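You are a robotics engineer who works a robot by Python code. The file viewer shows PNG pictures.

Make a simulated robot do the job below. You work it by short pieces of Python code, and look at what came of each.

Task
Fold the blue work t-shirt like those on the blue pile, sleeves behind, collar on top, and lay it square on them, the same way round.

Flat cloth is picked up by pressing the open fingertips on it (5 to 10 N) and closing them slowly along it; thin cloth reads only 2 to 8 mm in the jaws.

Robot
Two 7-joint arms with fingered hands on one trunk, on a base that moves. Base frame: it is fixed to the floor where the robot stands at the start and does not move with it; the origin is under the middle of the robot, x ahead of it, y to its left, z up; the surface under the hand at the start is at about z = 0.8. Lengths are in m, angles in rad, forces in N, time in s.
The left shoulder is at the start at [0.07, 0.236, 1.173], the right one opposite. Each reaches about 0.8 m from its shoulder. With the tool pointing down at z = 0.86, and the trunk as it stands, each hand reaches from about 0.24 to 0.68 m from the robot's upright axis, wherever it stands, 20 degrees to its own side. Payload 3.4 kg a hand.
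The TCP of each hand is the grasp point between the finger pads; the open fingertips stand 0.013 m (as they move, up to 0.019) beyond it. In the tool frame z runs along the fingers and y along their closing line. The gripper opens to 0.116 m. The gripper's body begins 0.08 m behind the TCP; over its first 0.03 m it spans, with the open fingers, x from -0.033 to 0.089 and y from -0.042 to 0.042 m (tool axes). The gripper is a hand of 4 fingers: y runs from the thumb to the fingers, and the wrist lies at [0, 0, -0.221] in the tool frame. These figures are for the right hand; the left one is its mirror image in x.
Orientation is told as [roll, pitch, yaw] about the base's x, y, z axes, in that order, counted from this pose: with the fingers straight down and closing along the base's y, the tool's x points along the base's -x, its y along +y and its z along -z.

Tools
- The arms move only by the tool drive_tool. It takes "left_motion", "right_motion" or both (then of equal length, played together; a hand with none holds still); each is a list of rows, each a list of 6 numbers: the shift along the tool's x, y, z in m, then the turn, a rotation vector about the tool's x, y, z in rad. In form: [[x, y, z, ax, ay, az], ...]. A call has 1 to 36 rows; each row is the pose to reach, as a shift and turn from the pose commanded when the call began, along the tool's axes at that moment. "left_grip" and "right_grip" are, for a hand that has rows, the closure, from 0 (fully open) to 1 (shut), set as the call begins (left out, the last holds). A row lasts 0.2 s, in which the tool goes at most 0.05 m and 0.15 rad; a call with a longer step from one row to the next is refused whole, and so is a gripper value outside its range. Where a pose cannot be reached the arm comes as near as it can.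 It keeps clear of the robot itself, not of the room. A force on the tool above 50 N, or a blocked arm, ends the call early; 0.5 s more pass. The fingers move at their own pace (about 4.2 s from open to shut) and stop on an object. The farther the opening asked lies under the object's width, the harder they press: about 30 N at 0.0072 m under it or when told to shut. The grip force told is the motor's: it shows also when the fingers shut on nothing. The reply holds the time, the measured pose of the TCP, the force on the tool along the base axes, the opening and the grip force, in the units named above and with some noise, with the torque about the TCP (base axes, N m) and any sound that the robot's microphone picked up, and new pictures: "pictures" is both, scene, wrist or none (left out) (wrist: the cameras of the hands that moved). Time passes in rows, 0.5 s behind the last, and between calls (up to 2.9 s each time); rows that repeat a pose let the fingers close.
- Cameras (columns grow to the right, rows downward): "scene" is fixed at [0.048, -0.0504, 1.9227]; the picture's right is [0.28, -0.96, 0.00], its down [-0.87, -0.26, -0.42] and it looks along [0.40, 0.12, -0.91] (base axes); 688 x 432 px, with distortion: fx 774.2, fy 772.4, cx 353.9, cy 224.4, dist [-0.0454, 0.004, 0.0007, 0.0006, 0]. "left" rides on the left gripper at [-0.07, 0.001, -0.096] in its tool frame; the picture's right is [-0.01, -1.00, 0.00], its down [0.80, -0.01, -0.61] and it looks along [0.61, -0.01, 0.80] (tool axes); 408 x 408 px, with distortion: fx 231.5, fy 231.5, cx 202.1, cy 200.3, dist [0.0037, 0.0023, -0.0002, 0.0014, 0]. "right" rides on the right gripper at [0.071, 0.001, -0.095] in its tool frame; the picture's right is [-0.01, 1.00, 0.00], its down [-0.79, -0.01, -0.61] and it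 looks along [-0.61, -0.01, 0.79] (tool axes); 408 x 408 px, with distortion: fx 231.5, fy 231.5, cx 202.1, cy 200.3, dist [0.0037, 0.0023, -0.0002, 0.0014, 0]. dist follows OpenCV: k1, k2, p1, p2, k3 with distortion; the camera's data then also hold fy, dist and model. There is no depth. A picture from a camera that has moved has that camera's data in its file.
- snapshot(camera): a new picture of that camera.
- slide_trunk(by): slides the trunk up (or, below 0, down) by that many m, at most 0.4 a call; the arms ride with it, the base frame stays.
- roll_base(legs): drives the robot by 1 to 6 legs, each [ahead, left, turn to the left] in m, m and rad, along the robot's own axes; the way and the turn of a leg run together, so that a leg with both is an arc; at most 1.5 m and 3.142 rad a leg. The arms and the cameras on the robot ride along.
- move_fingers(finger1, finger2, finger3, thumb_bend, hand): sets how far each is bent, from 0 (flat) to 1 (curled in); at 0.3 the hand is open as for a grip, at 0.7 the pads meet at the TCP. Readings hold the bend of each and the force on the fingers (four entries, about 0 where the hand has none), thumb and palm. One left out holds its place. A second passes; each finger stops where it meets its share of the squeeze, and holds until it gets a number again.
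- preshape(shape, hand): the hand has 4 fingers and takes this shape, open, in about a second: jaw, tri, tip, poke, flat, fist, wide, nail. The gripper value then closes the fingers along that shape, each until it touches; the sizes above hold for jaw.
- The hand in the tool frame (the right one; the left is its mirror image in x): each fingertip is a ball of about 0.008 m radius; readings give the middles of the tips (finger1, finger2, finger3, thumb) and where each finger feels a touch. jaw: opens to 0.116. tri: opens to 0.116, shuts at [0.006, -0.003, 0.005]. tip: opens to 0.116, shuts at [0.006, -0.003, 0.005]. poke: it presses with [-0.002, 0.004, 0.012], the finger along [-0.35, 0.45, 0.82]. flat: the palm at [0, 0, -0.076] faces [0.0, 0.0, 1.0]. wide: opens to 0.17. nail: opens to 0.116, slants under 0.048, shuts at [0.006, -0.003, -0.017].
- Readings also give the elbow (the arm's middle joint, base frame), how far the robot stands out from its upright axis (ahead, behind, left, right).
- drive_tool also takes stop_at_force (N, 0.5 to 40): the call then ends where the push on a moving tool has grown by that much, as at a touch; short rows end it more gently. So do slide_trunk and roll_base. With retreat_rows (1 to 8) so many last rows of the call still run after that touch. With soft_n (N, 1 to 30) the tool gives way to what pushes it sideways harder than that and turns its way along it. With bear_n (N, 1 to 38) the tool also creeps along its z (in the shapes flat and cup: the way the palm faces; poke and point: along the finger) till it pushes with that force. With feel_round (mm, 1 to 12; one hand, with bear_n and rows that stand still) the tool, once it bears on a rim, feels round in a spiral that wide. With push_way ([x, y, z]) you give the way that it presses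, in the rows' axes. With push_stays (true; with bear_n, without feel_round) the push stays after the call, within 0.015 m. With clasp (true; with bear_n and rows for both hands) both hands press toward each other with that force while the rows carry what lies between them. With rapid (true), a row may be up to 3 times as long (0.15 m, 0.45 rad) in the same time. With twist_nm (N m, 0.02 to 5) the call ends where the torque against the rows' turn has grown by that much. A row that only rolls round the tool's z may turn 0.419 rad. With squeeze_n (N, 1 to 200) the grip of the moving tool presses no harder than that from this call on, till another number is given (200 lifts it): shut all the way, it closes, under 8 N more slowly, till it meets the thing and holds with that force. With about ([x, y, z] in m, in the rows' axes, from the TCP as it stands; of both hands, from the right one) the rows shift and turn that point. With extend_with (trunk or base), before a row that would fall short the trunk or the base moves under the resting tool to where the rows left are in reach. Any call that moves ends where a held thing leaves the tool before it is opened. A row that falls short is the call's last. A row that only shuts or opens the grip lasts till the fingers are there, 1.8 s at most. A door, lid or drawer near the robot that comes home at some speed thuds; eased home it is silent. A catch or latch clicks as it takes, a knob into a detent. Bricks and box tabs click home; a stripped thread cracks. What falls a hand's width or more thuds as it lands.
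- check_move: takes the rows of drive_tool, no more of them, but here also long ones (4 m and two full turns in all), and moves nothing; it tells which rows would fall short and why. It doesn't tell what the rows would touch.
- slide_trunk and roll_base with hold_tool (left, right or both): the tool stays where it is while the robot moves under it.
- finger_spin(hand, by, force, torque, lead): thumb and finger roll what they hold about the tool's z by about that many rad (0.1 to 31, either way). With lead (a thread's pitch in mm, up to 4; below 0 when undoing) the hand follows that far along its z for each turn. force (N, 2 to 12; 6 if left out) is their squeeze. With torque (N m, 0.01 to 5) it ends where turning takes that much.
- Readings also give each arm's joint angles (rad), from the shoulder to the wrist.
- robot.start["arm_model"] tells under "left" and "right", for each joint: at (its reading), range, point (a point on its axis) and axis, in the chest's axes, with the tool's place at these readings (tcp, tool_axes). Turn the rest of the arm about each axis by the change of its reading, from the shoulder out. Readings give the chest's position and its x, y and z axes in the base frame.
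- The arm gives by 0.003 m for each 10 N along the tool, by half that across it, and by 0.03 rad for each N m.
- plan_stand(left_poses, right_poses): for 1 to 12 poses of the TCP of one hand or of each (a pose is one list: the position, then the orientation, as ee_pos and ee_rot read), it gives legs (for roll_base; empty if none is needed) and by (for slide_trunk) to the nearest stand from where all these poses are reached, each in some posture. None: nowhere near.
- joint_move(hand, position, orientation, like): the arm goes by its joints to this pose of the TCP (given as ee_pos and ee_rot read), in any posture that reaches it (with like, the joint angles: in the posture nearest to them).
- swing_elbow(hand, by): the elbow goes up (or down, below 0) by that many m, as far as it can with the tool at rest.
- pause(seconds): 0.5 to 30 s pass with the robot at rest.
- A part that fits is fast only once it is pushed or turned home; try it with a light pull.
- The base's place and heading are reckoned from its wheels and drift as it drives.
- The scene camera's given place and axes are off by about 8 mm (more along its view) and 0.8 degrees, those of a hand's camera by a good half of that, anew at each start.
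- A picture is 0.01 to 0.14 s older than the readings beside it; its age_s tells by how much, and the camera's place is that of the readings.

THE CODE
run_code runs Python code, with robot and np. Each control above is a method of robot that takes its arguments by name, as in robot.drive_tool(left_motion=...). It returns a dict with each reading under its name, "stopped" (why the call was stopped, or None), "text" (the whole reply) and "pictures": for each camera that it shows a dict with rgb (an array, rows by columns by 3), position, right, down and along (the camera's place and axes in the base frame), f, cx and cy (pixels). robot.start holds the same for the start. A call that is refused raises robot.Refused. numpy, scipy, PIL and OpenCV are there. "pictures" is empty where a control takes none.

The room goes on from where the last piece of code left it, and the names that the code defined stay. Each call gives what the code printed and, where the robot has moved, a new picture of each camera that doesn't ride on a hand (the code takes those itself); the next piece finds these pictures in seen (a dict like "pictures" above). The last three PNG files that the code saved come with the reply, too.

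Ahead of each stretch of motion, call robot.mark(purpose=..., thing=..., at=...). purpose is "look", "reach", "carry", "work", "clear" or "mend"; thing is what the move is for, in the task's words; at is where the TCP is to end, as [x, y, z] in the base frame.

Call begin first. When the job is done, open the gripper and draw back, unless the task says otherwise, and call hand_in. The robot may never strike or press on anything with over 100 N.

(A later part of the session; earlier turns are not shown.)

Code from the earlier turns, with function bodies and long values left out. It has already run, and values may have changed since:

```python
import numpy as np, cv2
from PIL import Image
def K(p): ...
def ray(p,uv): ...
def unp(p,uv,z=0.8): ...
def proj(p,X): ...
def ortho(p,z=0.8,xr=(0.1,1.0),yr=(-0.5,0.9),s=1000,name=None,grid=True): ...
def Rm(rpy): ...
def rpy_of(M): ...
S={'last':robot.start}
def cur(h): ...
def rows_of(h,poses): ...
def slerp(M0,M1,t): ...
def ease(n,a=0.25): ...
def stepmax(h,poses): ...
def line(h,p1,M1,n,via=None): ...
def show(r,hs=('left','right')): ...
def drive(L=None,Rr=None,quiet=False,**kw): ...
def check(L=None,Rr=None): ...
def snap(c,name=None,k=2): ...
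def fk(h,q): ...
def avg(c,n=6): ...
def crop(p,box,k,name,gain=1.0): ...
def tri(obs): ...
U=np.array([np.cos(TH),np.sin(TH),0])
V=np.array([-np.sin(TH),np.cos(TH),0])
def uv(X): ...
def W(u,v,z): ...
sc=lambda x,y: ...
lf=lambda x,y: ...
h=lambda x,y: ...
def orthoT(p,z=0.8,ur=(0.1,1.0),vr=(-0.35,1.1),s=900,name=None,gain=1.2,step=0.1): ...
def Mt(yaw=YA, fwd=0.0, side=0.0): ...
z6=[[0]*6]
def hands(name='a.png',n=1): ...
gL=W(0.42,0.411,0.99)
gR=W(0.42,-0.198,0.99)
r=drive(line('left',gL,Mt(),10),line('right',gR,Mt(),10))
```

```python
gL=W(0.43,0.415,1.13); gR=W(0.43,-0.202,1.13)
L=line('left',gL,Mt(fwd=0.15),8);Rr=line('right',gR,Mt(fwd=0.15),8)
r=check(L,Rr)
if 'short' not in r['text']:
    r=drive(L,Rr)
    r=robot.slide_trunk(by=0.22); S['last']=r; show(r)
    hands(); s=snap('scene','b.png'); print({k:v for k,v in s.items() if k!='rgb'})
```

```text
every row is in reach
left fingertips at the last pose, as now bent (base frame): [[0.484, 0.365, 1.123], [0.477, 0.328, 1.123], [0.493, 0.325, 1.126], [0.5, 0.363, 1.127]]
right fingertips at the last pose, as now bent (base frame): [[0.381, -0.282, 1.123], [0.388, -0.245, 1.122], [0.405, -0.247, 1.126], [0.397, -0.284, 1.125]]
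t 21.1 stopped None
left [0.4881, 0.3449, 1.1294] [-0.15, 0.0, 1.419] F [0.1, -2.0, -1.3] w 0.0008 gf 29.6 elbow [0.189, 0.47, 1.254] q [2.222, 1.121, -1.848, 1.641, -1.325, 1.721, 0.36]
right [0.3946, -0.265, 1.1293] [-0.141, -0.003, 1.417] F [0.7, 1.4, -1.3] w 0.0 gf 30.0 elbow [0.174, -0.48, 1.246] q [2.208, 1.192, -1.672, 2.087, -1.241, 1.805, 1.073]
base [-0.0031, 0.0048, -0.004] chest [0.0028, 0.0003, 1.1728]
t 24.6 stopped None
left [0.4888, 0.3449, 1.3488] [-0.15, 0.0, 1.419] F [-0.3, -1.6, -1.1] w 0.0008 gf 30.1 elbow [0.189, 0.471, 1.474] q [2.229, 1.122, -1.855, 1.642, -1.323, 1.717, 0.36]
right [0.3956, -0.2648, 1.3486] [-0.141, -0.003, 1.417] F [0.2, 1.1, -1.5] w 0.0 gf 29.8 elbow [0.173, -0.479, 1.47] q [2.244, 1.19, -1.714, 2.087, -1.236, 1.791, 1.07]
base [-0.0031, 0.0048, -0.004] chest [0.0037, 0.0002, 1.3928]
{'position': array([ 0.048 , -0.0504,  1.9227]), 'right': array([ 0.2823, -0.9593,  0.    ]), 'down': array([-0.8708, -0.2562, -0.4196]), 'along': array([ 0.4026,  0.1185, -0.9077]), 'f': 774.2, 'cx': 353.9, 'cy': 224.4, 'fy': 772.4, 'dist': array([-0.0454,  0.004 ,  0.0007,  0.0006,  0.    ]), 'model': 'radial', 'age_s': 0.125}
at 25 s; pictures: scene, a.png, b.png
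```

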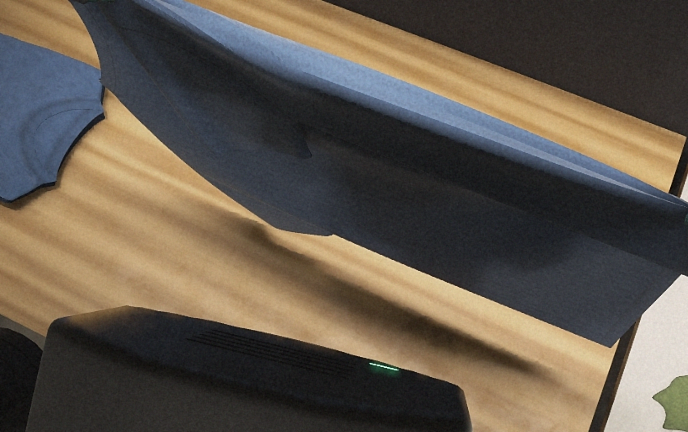

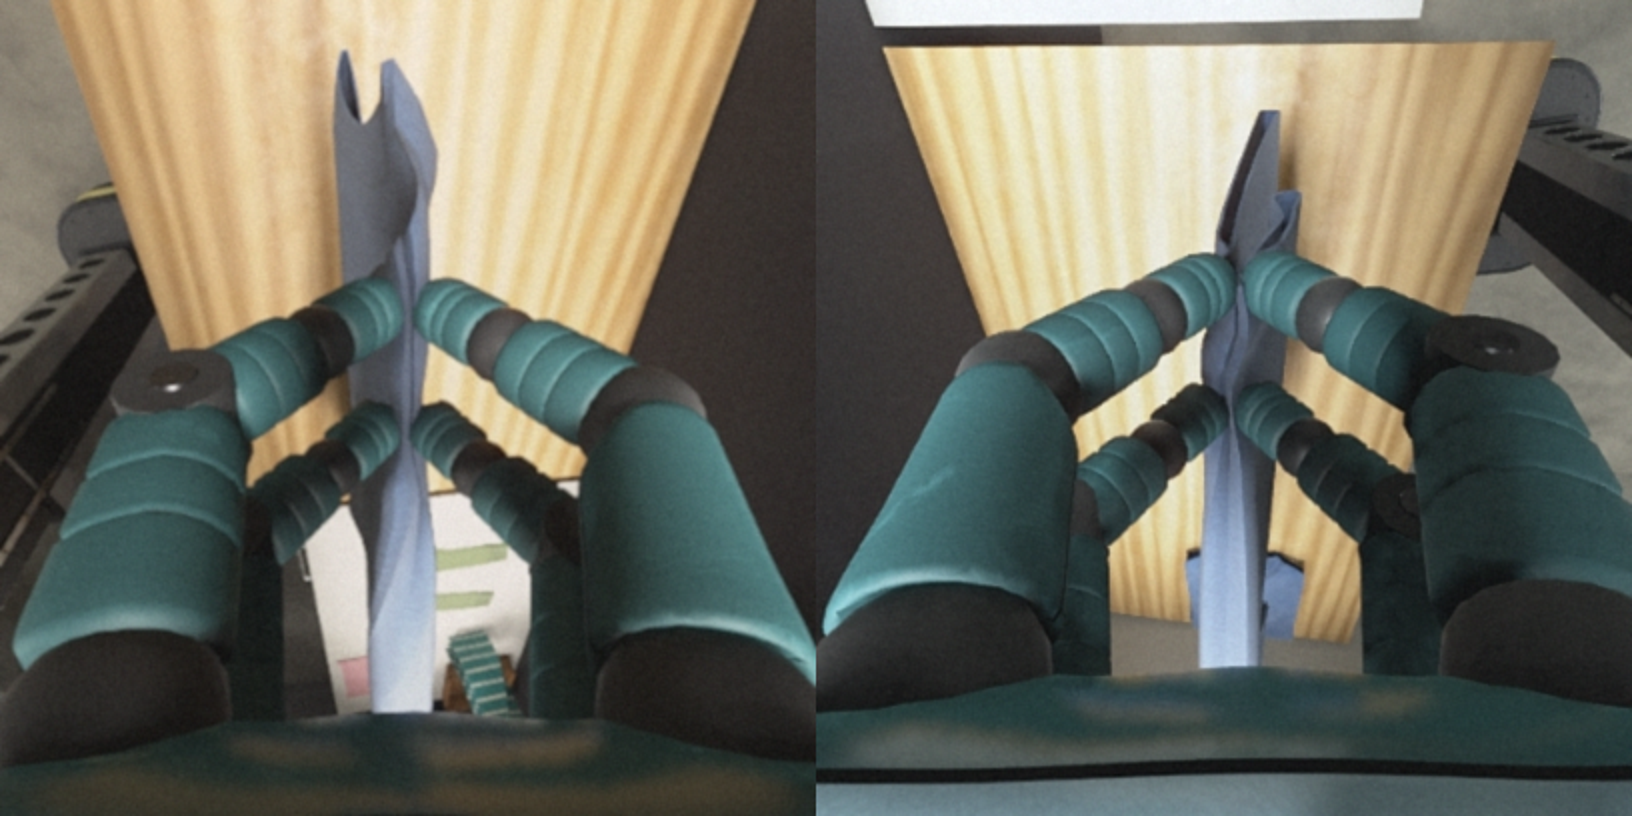

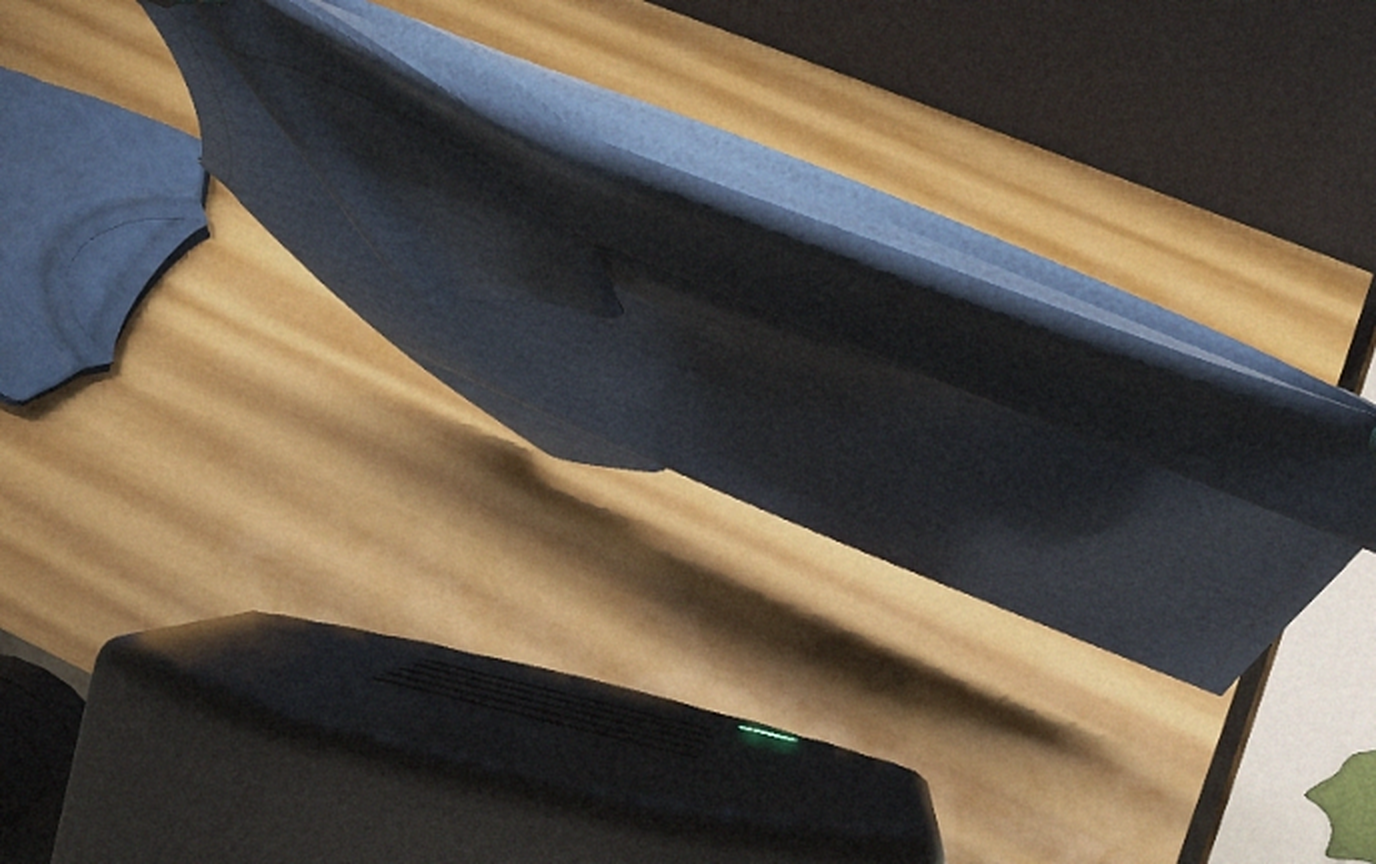

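```python
P3={c:avg(c,5) for c in('left','right','scene')}
crop(P3['scene'],(0,0,688,432),2,'a.png',2.6)
im=np.hstack([P3['left']['rgb'][0:220,130:260],P3['right']['rgb'][0:220,150:280]])
Image.fromarray(np.clip(im*1.3,0,255).astype(np.uint8)).resize((1300,1100),Image.BICUBIC).save('b.png')
X,e=tri([(P3['scene'],h(1222,694)),(P3['right'],h(1278-816,110))]); print('hem corner',uv(X).round(3),e)
def unpu(p,px,u):
    d=ray(p,px); o=np.array(p['position']); return o+d*((u-o@U)/(d@U))[:,None]
def unpv(p,px,v):
    d=ray(p,px); o=np.array(p['position']); return o+d*((v-o@V)/(d@V))[:,None]
print(uv(unpv(P3['scene'],[h(1222,694)],-0.227)),uv(unpv(P3['scene'],[h(555,457)],0.307)),uv(unpv(P3['scene'],[h(665,470)],0.175)),uv(unpv(P3['scene'],[h(620,315)],0.175)))
```

```text
hem corner [ 0.436 -0.226  0.968] [array([0.9, 1.4]), array([-0.9,  1.1])]
[[ 0.44398618 -0.227       0.95254311]] [[0.49418364 0.307      0.72633985]] [[0.44712209 0.175      0.92017192]] [[0.40830696 0.175      1.20260448]]
at 25 s; pictures: a.png, b.png
```

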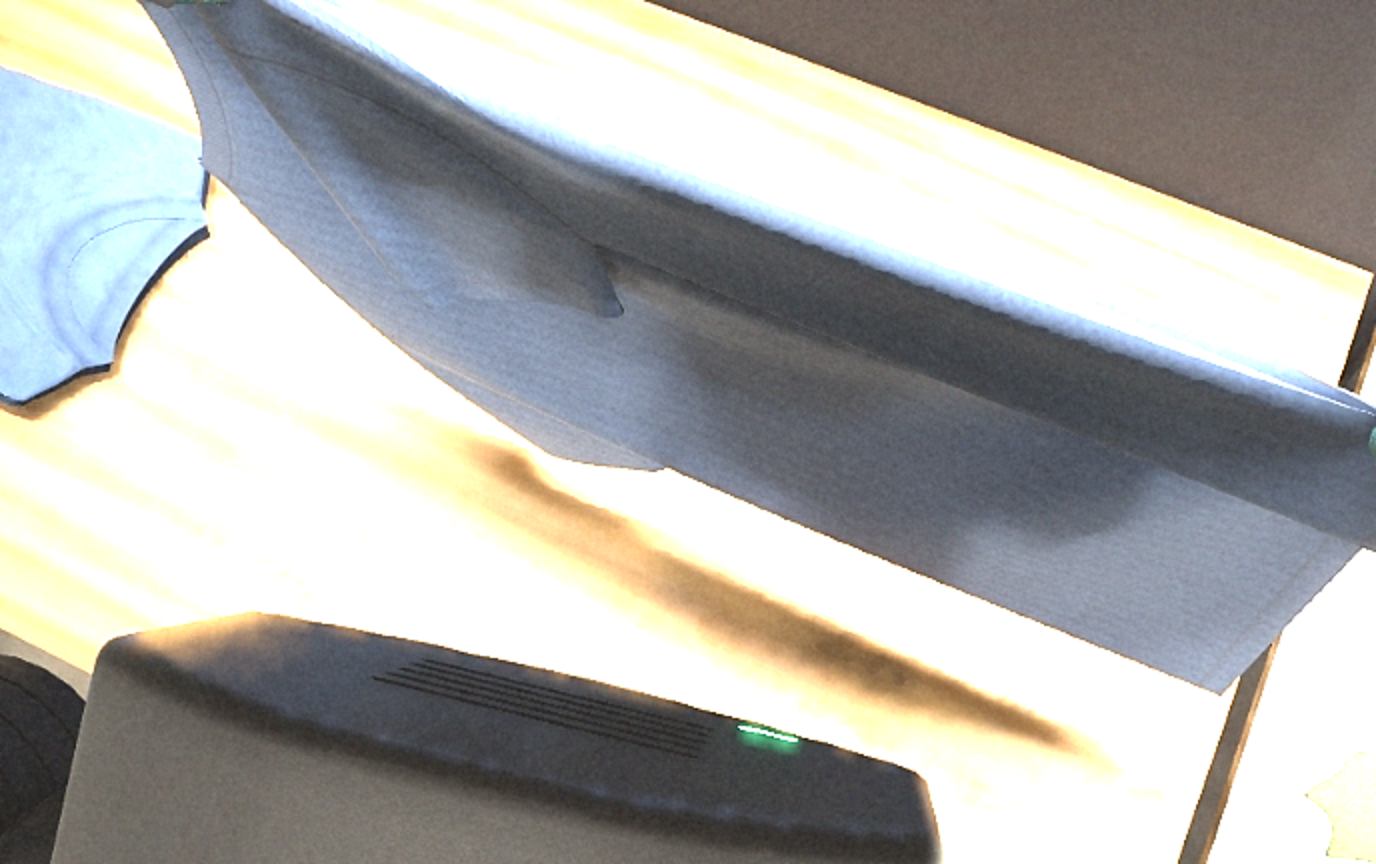

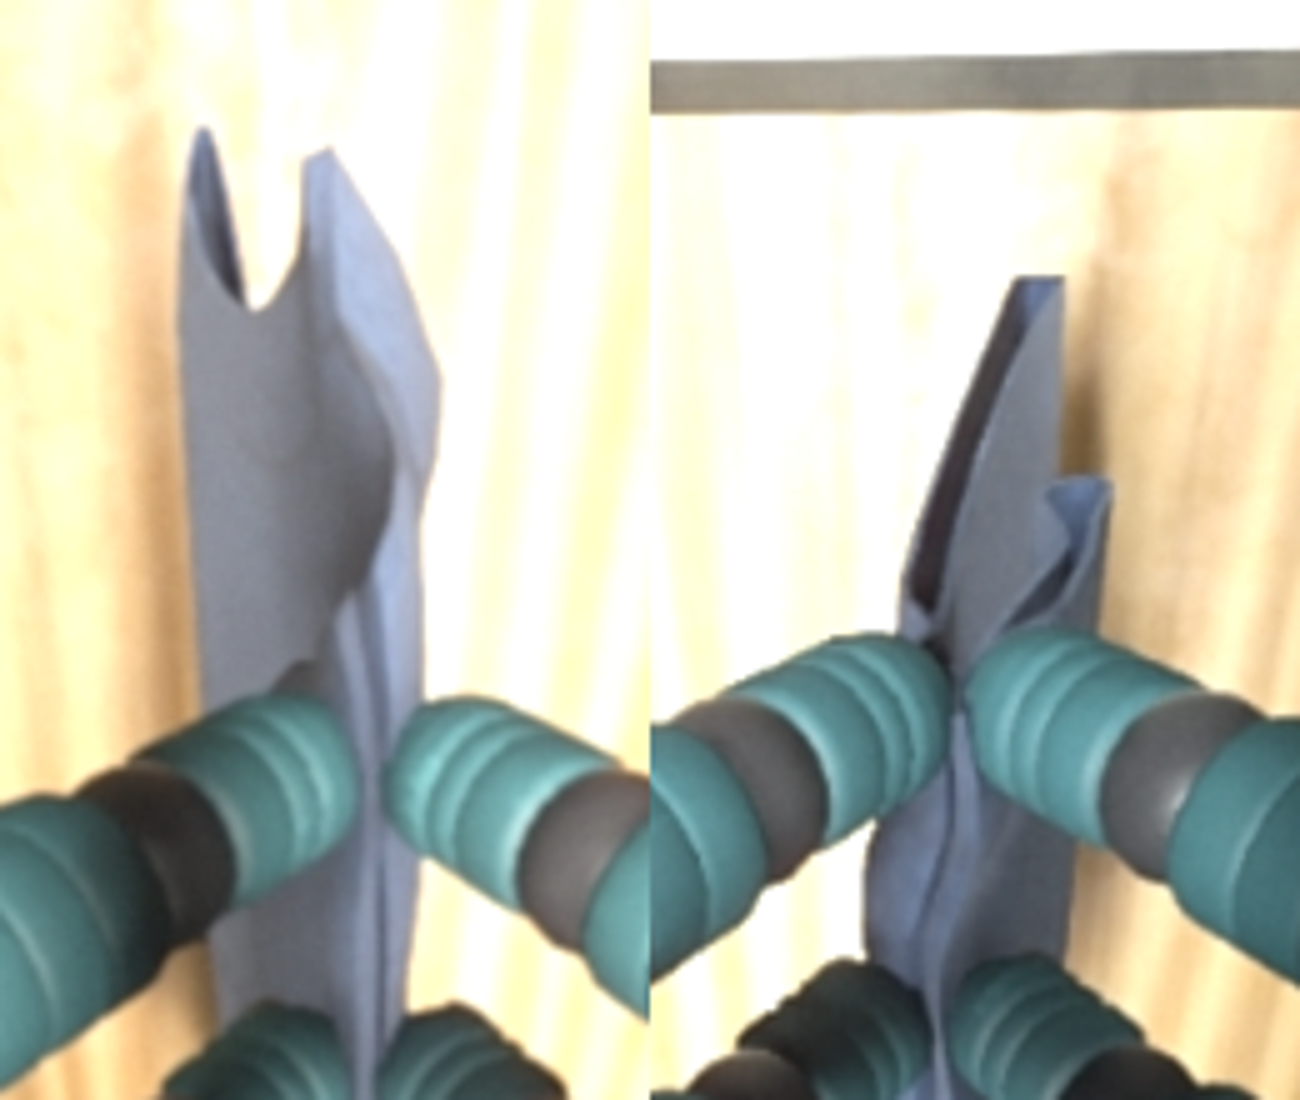

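```python
from scipy.interpolate import PchipInterpolator
def spline(way,n,a=0.2):
    way=np.array(way,float); d=np.r_[0,np.cumsum(np.linalg.norm(np.diff(way[:,:2],axis=0),axis=1))]
    f=PchipInterpolator(d/d[-1],way); return f(ease(n,a))
vL,vR=0.415,-0.202
def pair(way,n,a=0.2):
    q=spline(way,n,a)
    return [(W(u,vL,z),Mt(fwd=t)) for u,z,t in q],[(W(u,vR,z),Mt(fwd=t)) for u,z,t in q]
L,Rr=pair([(0.43,1.349,0.15),(0.36,1.345,0.1),(0.322,1.33,0.08),(0.338,1.308,0.08),(0.38,1.28,0.1),(0.48,1.183,0.2),(0.575,1.088,0.3)],30,0.15)
print(stepmax('left',L)); r=check(L,Rr)
if 'short' not in r['text']:
    robot.mark(purpose='work',thing='the blue work t-shirt: lay the far sleeve and side down, then the body over them',at=L[-1][0].tolist())
    r=drive(L,Rr)
    P4=hands(); P4['scene']=avg('scene',3); crop(P4['scene'],(0,0,688,432),2,'b.png',1.6)
    orthoT(P4['scene'],ur=(0.2,0.75),vr=(-0.3,0.6),s=1500,name='c.png',step=0.05,gain=1.6)
```

```text
(np.float64(0.021437227879773767), np.float64(0.013685915924768217))
every row is in reach
left fingertips at the last pose, as now bent (base frame): [[0.628, 0.343, 1.082], [0.621, 0.306, 1.082], [0.637, 0.303, 1.087], [0.643, 0.341, 1.088]]
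right fingertips at the last pose, as now bent (base frame): [[0.526, -0.305, 1.082], [0.534, -0.268, 1.081], [0.549, -0.27, 1.087], [0.541, -0.306, 1.087]]
t 31.7 stopped None
left [0.6319, 0.323, 1.0889] [-0.297, -0.002, 1.422] F [-0.8, -2.0, -0.7] w 0.0008 gf 29.9 elbow [0.283, 0.41, 1.395] q [1.639, 0.778, -1.995, 1.189, -1.457, 0.951, 0.255]
right [0.5391, -0.2874, 1.0891] [-0.3, -0.002, 1.417] F [0.5, 0.8, -1.3] w 0.0 gf 30.1 elbow [0.241, -0.452, 1.403] q [1.707, 0.997, -2.018, 1.763, -1.833, 1.054, 1.016]
base [-0.0031, 0.0048, -0.004] chest [0.005, 0.0, 1.3926]
at 33 s; pictures: scene, a.png, b.png, c.png
```

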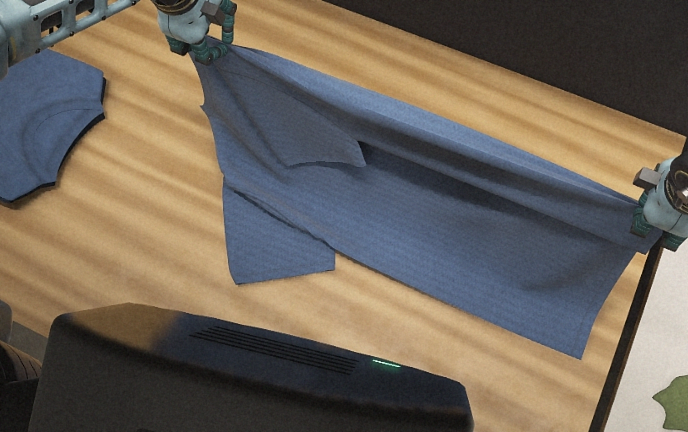

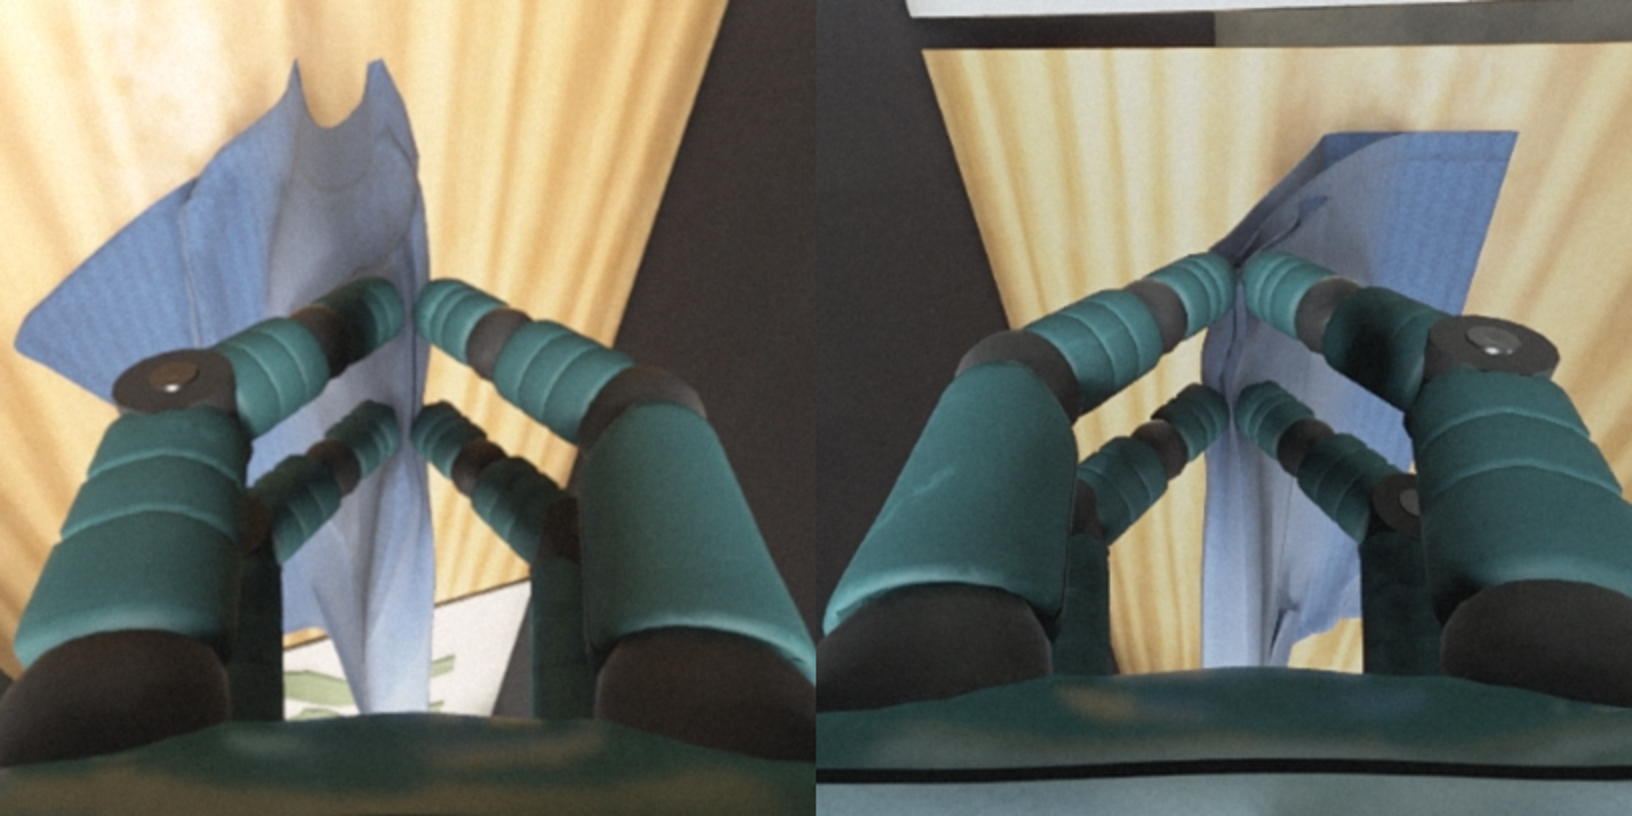

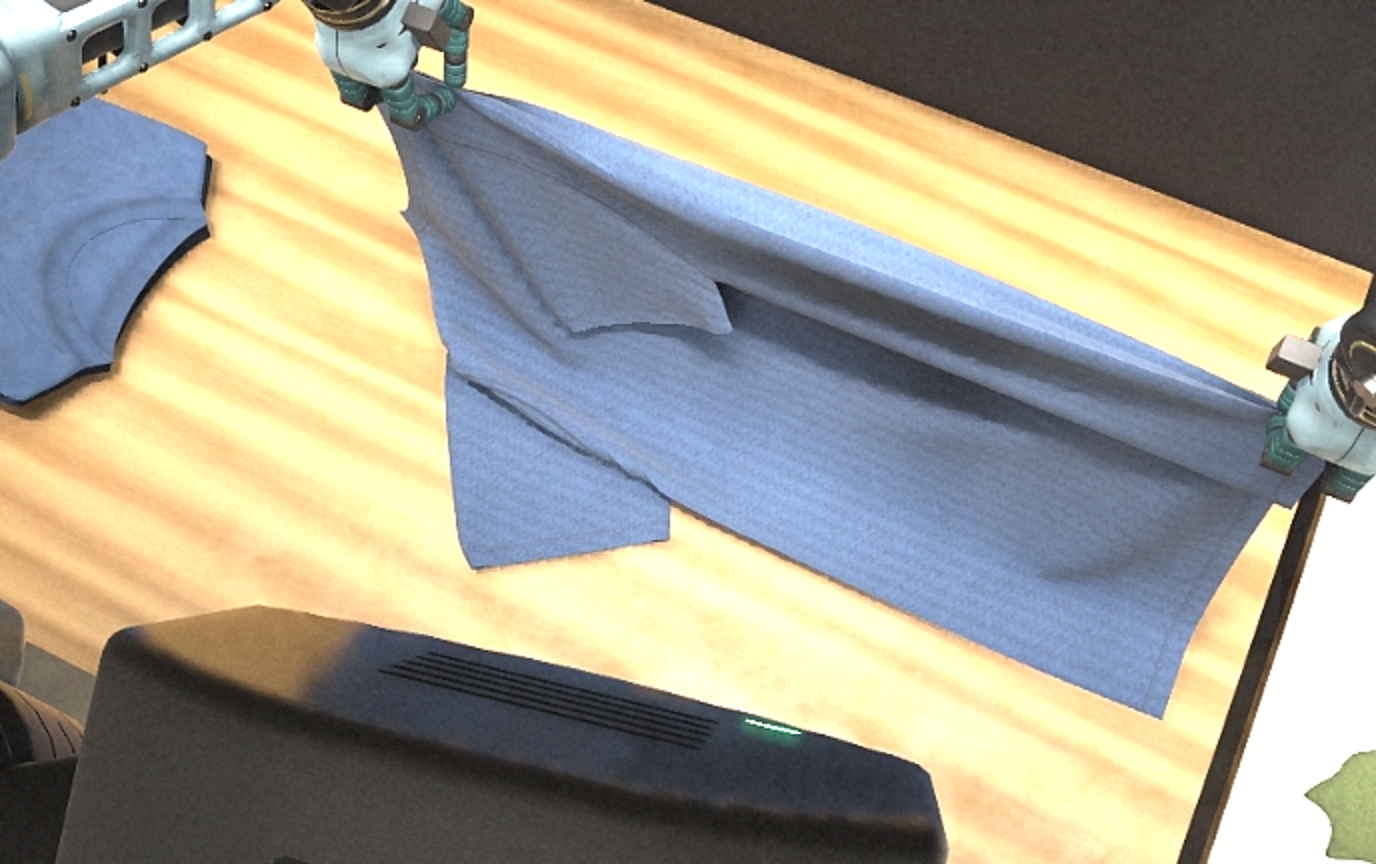

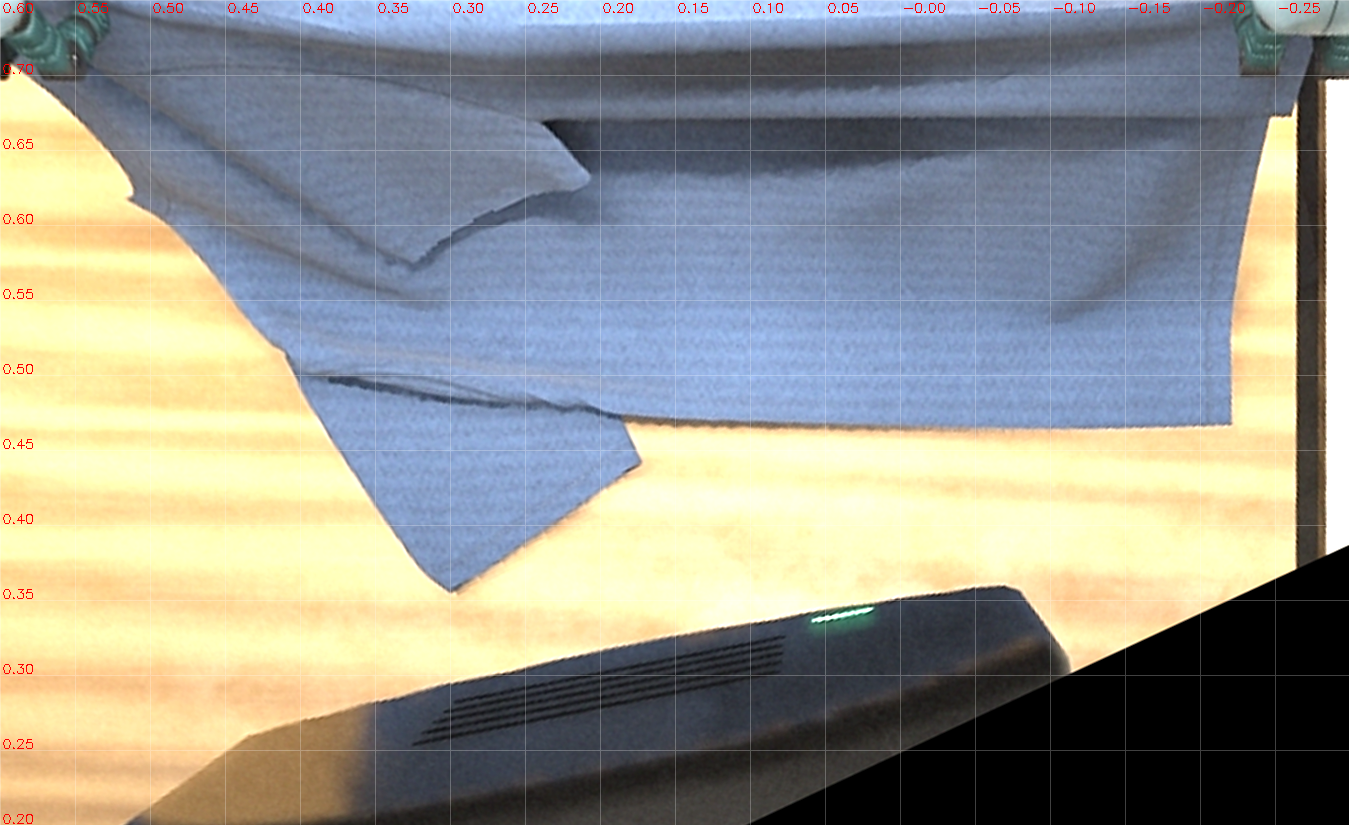

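```python
L,Rr=pair([(0.575,1.088,0.3),(0.578,1.063,0.3),(0.545,1.025,0.3),(0.415,0.902,0.3),(0.35,0.853,0.3),(0.315,0.836,0.3)],26,0.15)
print(stepmax('left',L)); r=check(L,Rr)
if 'short' not in r['text']:
    robot.mark(purpose='work',thing='the blue work t-shirt: lay the body down over both sleeves',at=L[-1][0].tolist())
    r=drive(L,Rr)
    P5=hands(); P5['scene']=avg('scene',3); crop(P5['scene'],(0,0,688,432),2,'b.png',1.3)
    orthoT(P5['scene'],z=0.81,ur=(0.2,0.75),vr=(-0.3,0.6),s=1500,name='c.png',step=0.05,gain=1.4)
```

```text
(np.float64(0.017658709739531344), np.float64(0.004722755406088468))
right hand would fall short: row 23, 24, 25, 26 (row 23: joint 5 at its end (1 is at the shoulder); short by 0.017 m and 0.0 rad; another posture of the arm reaches the last pose; with extend_with the robot looks for a place from which the rows are in reach)
left fingertips at the last pose, as now bent (base frame): [[0.372, 0.383, 0.828], [0.365, 0.345, 0.827], [0.381, 0.343, 0.832], [0.387, 0.38, 0.834]]
right fingertips at the last pose, as now bent (base frame): [[0.27, -0.265, 0.827], [0.277, -0.228, 0.826], [0.292, -0.23, 0.832], [0.285, -0.266, 0.832]]
at 33 s; pictures: scene
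```

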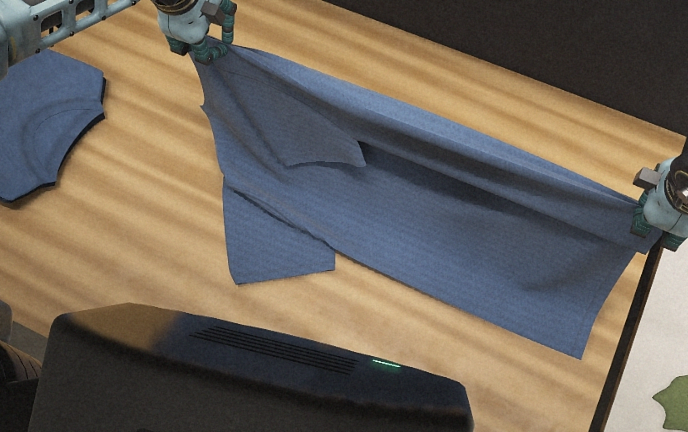

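```python
for t in (0.2,0.1,0.0):
    L,Rr=pair([(0.575,1.088,0.3),(0.578,1.063,0.3),(0.545,1.025,0.27),(0.415,0.902,(0.3+t)/2),(0.35,0.853,t+0.02),(0.315,0.836,t),(0.285,0.826,t)],28,0.15)
    print(t); r=robot.check_move(left_motion=rows_of('left',L),right_motion=rows_of('right',Rr)); print(r['text'].split('\n')[0])
```

```text
0.2
right hand would fall short: row 27, 28 (row 27: joint 5 at its end (1 is at the shoulder); short by 0.008 m and 0.017 rad; another posture of the arm reaches the last pose; with extend_with the robot looks for a place from which the rows are in reach)
0.1
every row is in reach
0.0
every row is in reach
at 33 s; pictures: scene
```

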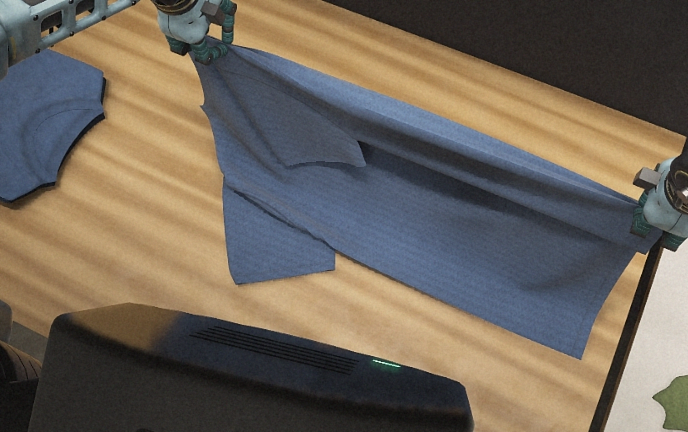

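```python
t=0.12
L,Rr=pair([(0.575,1.088,0.3),(0.578,1.063,0.3),(0.545,1.025,0.27),(0.415,0.902,0.2),(0.35,0.853,0.14),(0.315,0.836,t)],26,0.15)
robot.mark(purpose='work',thing='the blue work t-shirt: lay the body down over both sleeves',at=L[-1][0].tolist())
r=drive(L,Rr)
P5=hands(); P5['scene']=avg('scene',3); crop(P5['scene'],(0,0,688,432),2,'b.png',1.3)
orthoT(P5['scene'],z=0.81,ur=(0.2,0.75),vr=(-0.3,0.6),s=1500,name='c.png',step=0.05,gain=1.4);
```

```text
t 38.3 stopped None
left [0.3748, 0.363, 0.8352] [-0.127, 0.0, 1.414] F [0.1, -1.5, -0.1] w 0.001 gf 30.2 elbow [0.203, 0.461, 1.309] q [1.105, 1.049, -2.138, 1.541, -2.07, 0.515, 0.714]
right [0.2815, -0.2475, 0.835] [-0.124, 0.003, 1.414] F [0.6, 1.2, -0.3] w 0.0 gf 30.1 elbow [0.207, -0.445, 1.279] q [0.962, 0.955, -2.129, 1.895, -2.655, 0.833, 1.709]
base [-0.0031, 0.0048, -0.004] chest [0.0027, 0.0004, 1.3931]
at 38 s; pictures: scene, a.png, b.png, c.png
```

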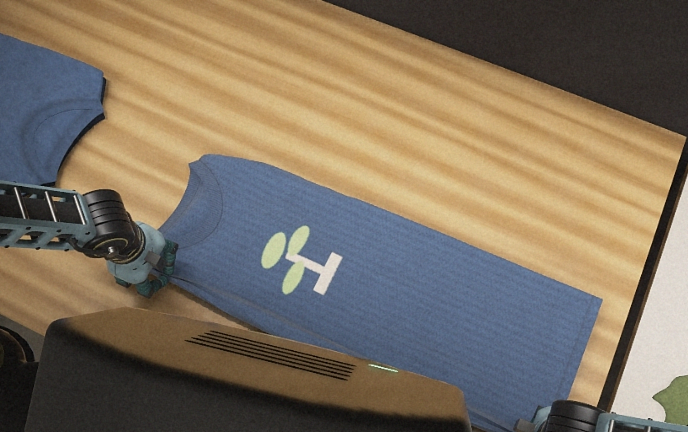

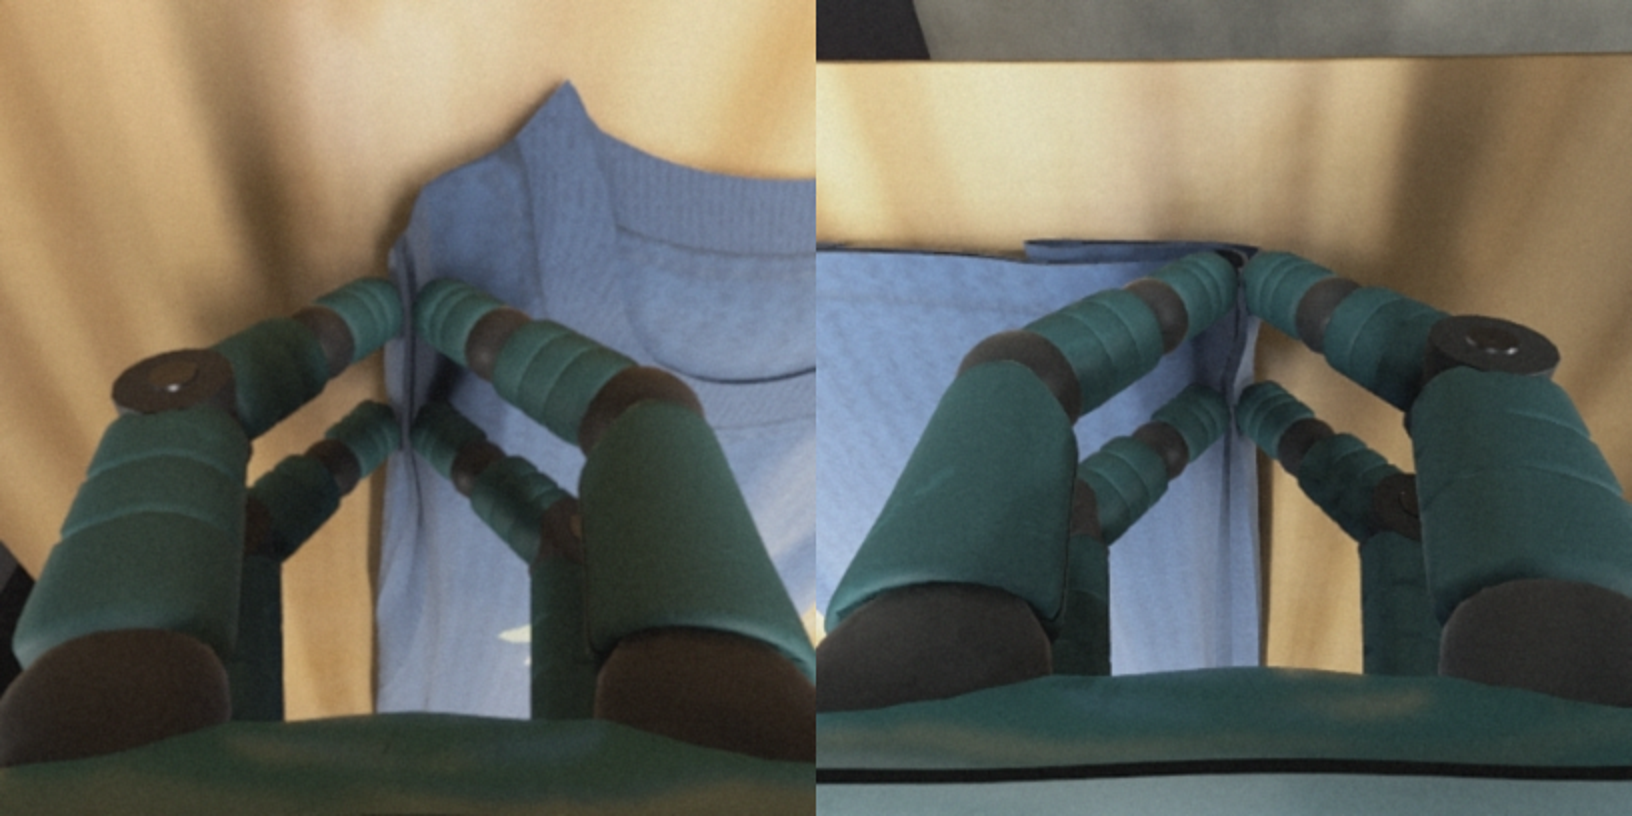

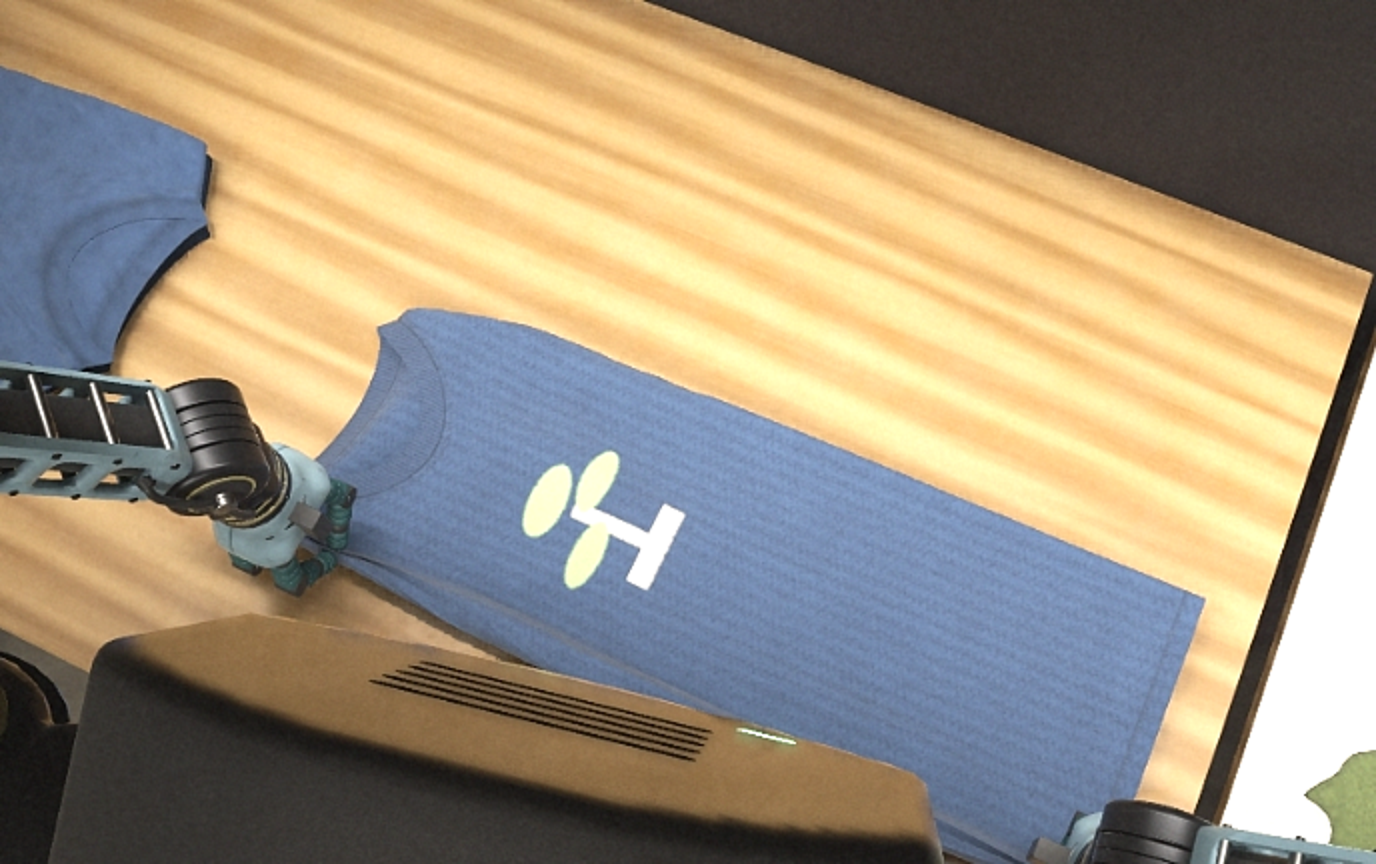

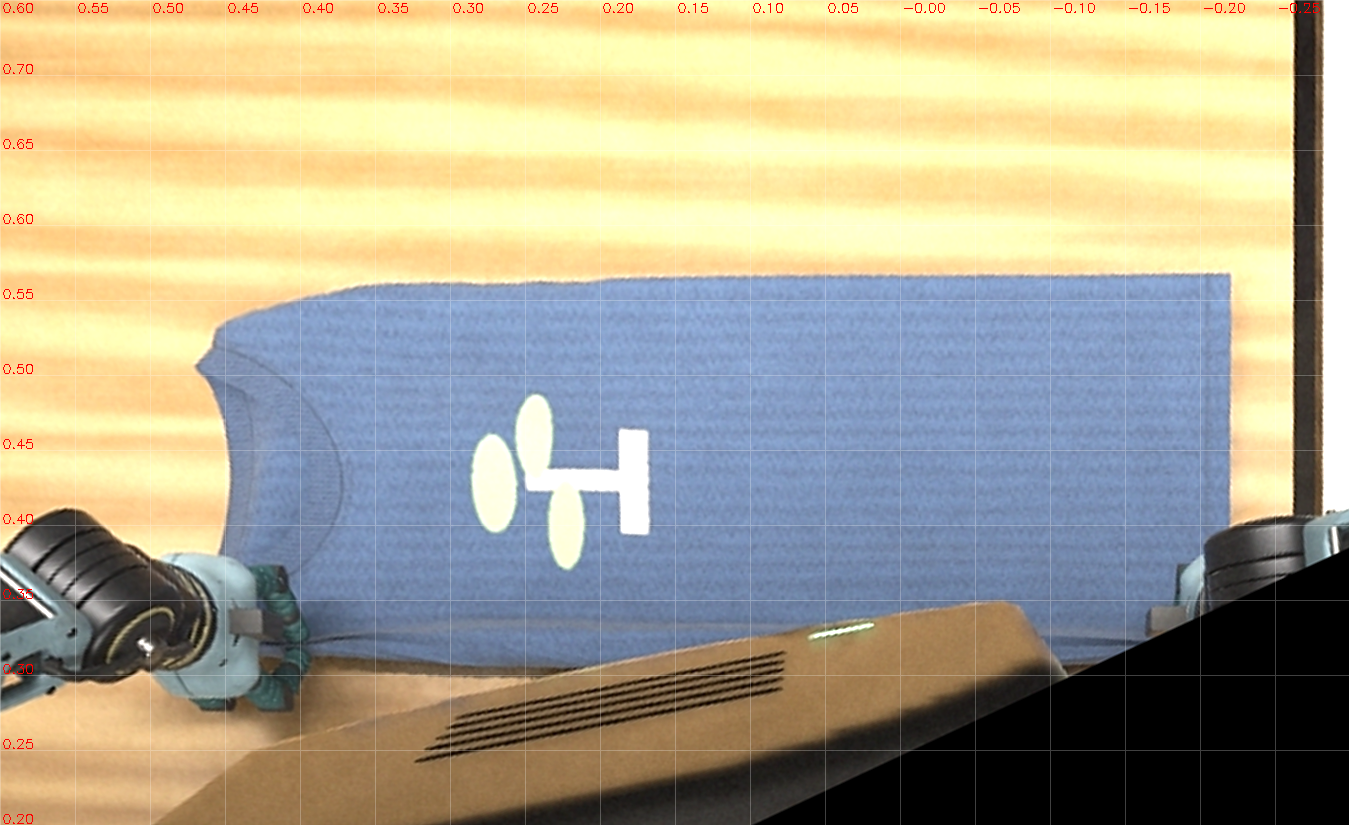

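```python
L=line('left',W(0.291,vL,0.825),Mt(fwd=0.12),5); Rr=line('right',W(0.304,vR,0.825),Mt(fwd=0.12),5)
r=drive(L,Rr)
P5=hands(); P5['scene']=avg('scene',3); crop(P5['scene'],(130,120,430,360),4,'b.png',1.3)
orthoT(P5['scene'],z=0.81,ur=(0.2,0.75),vr=(-0.3,0.6),s=1500,name='c.png',step=0.05,gain=1.4);
```

```text
t 39.8 stopped None
left [0.3504, 0.366, 0.8244] [-0.119, 0.005, 1.422] F [0.5, -1.5, 0.4] w 0.001 gf 30.1 elbow [0.194, 0.465, 1.305] q [1.052, 1.073, -2.135, 1.562, -2.145, 0.489, 0.777]
right [0.2706, -0.2455, 0.8256] [-0.126, 0.002, 1.422] F [0.8, 0.8, 1.2] w 0.0 gf 30.3 elbow [0.205, -0.443, 1.272] q [0.92, 0.941, -2.128, 1.88, -2.702, 0.827, 1.737]
base [-0.0031, 0.0048, -0.004] chest [0.0025, 0.0004, 1.3931]
at 40 s; pictures: scene, a.png, b.png, c.png
```

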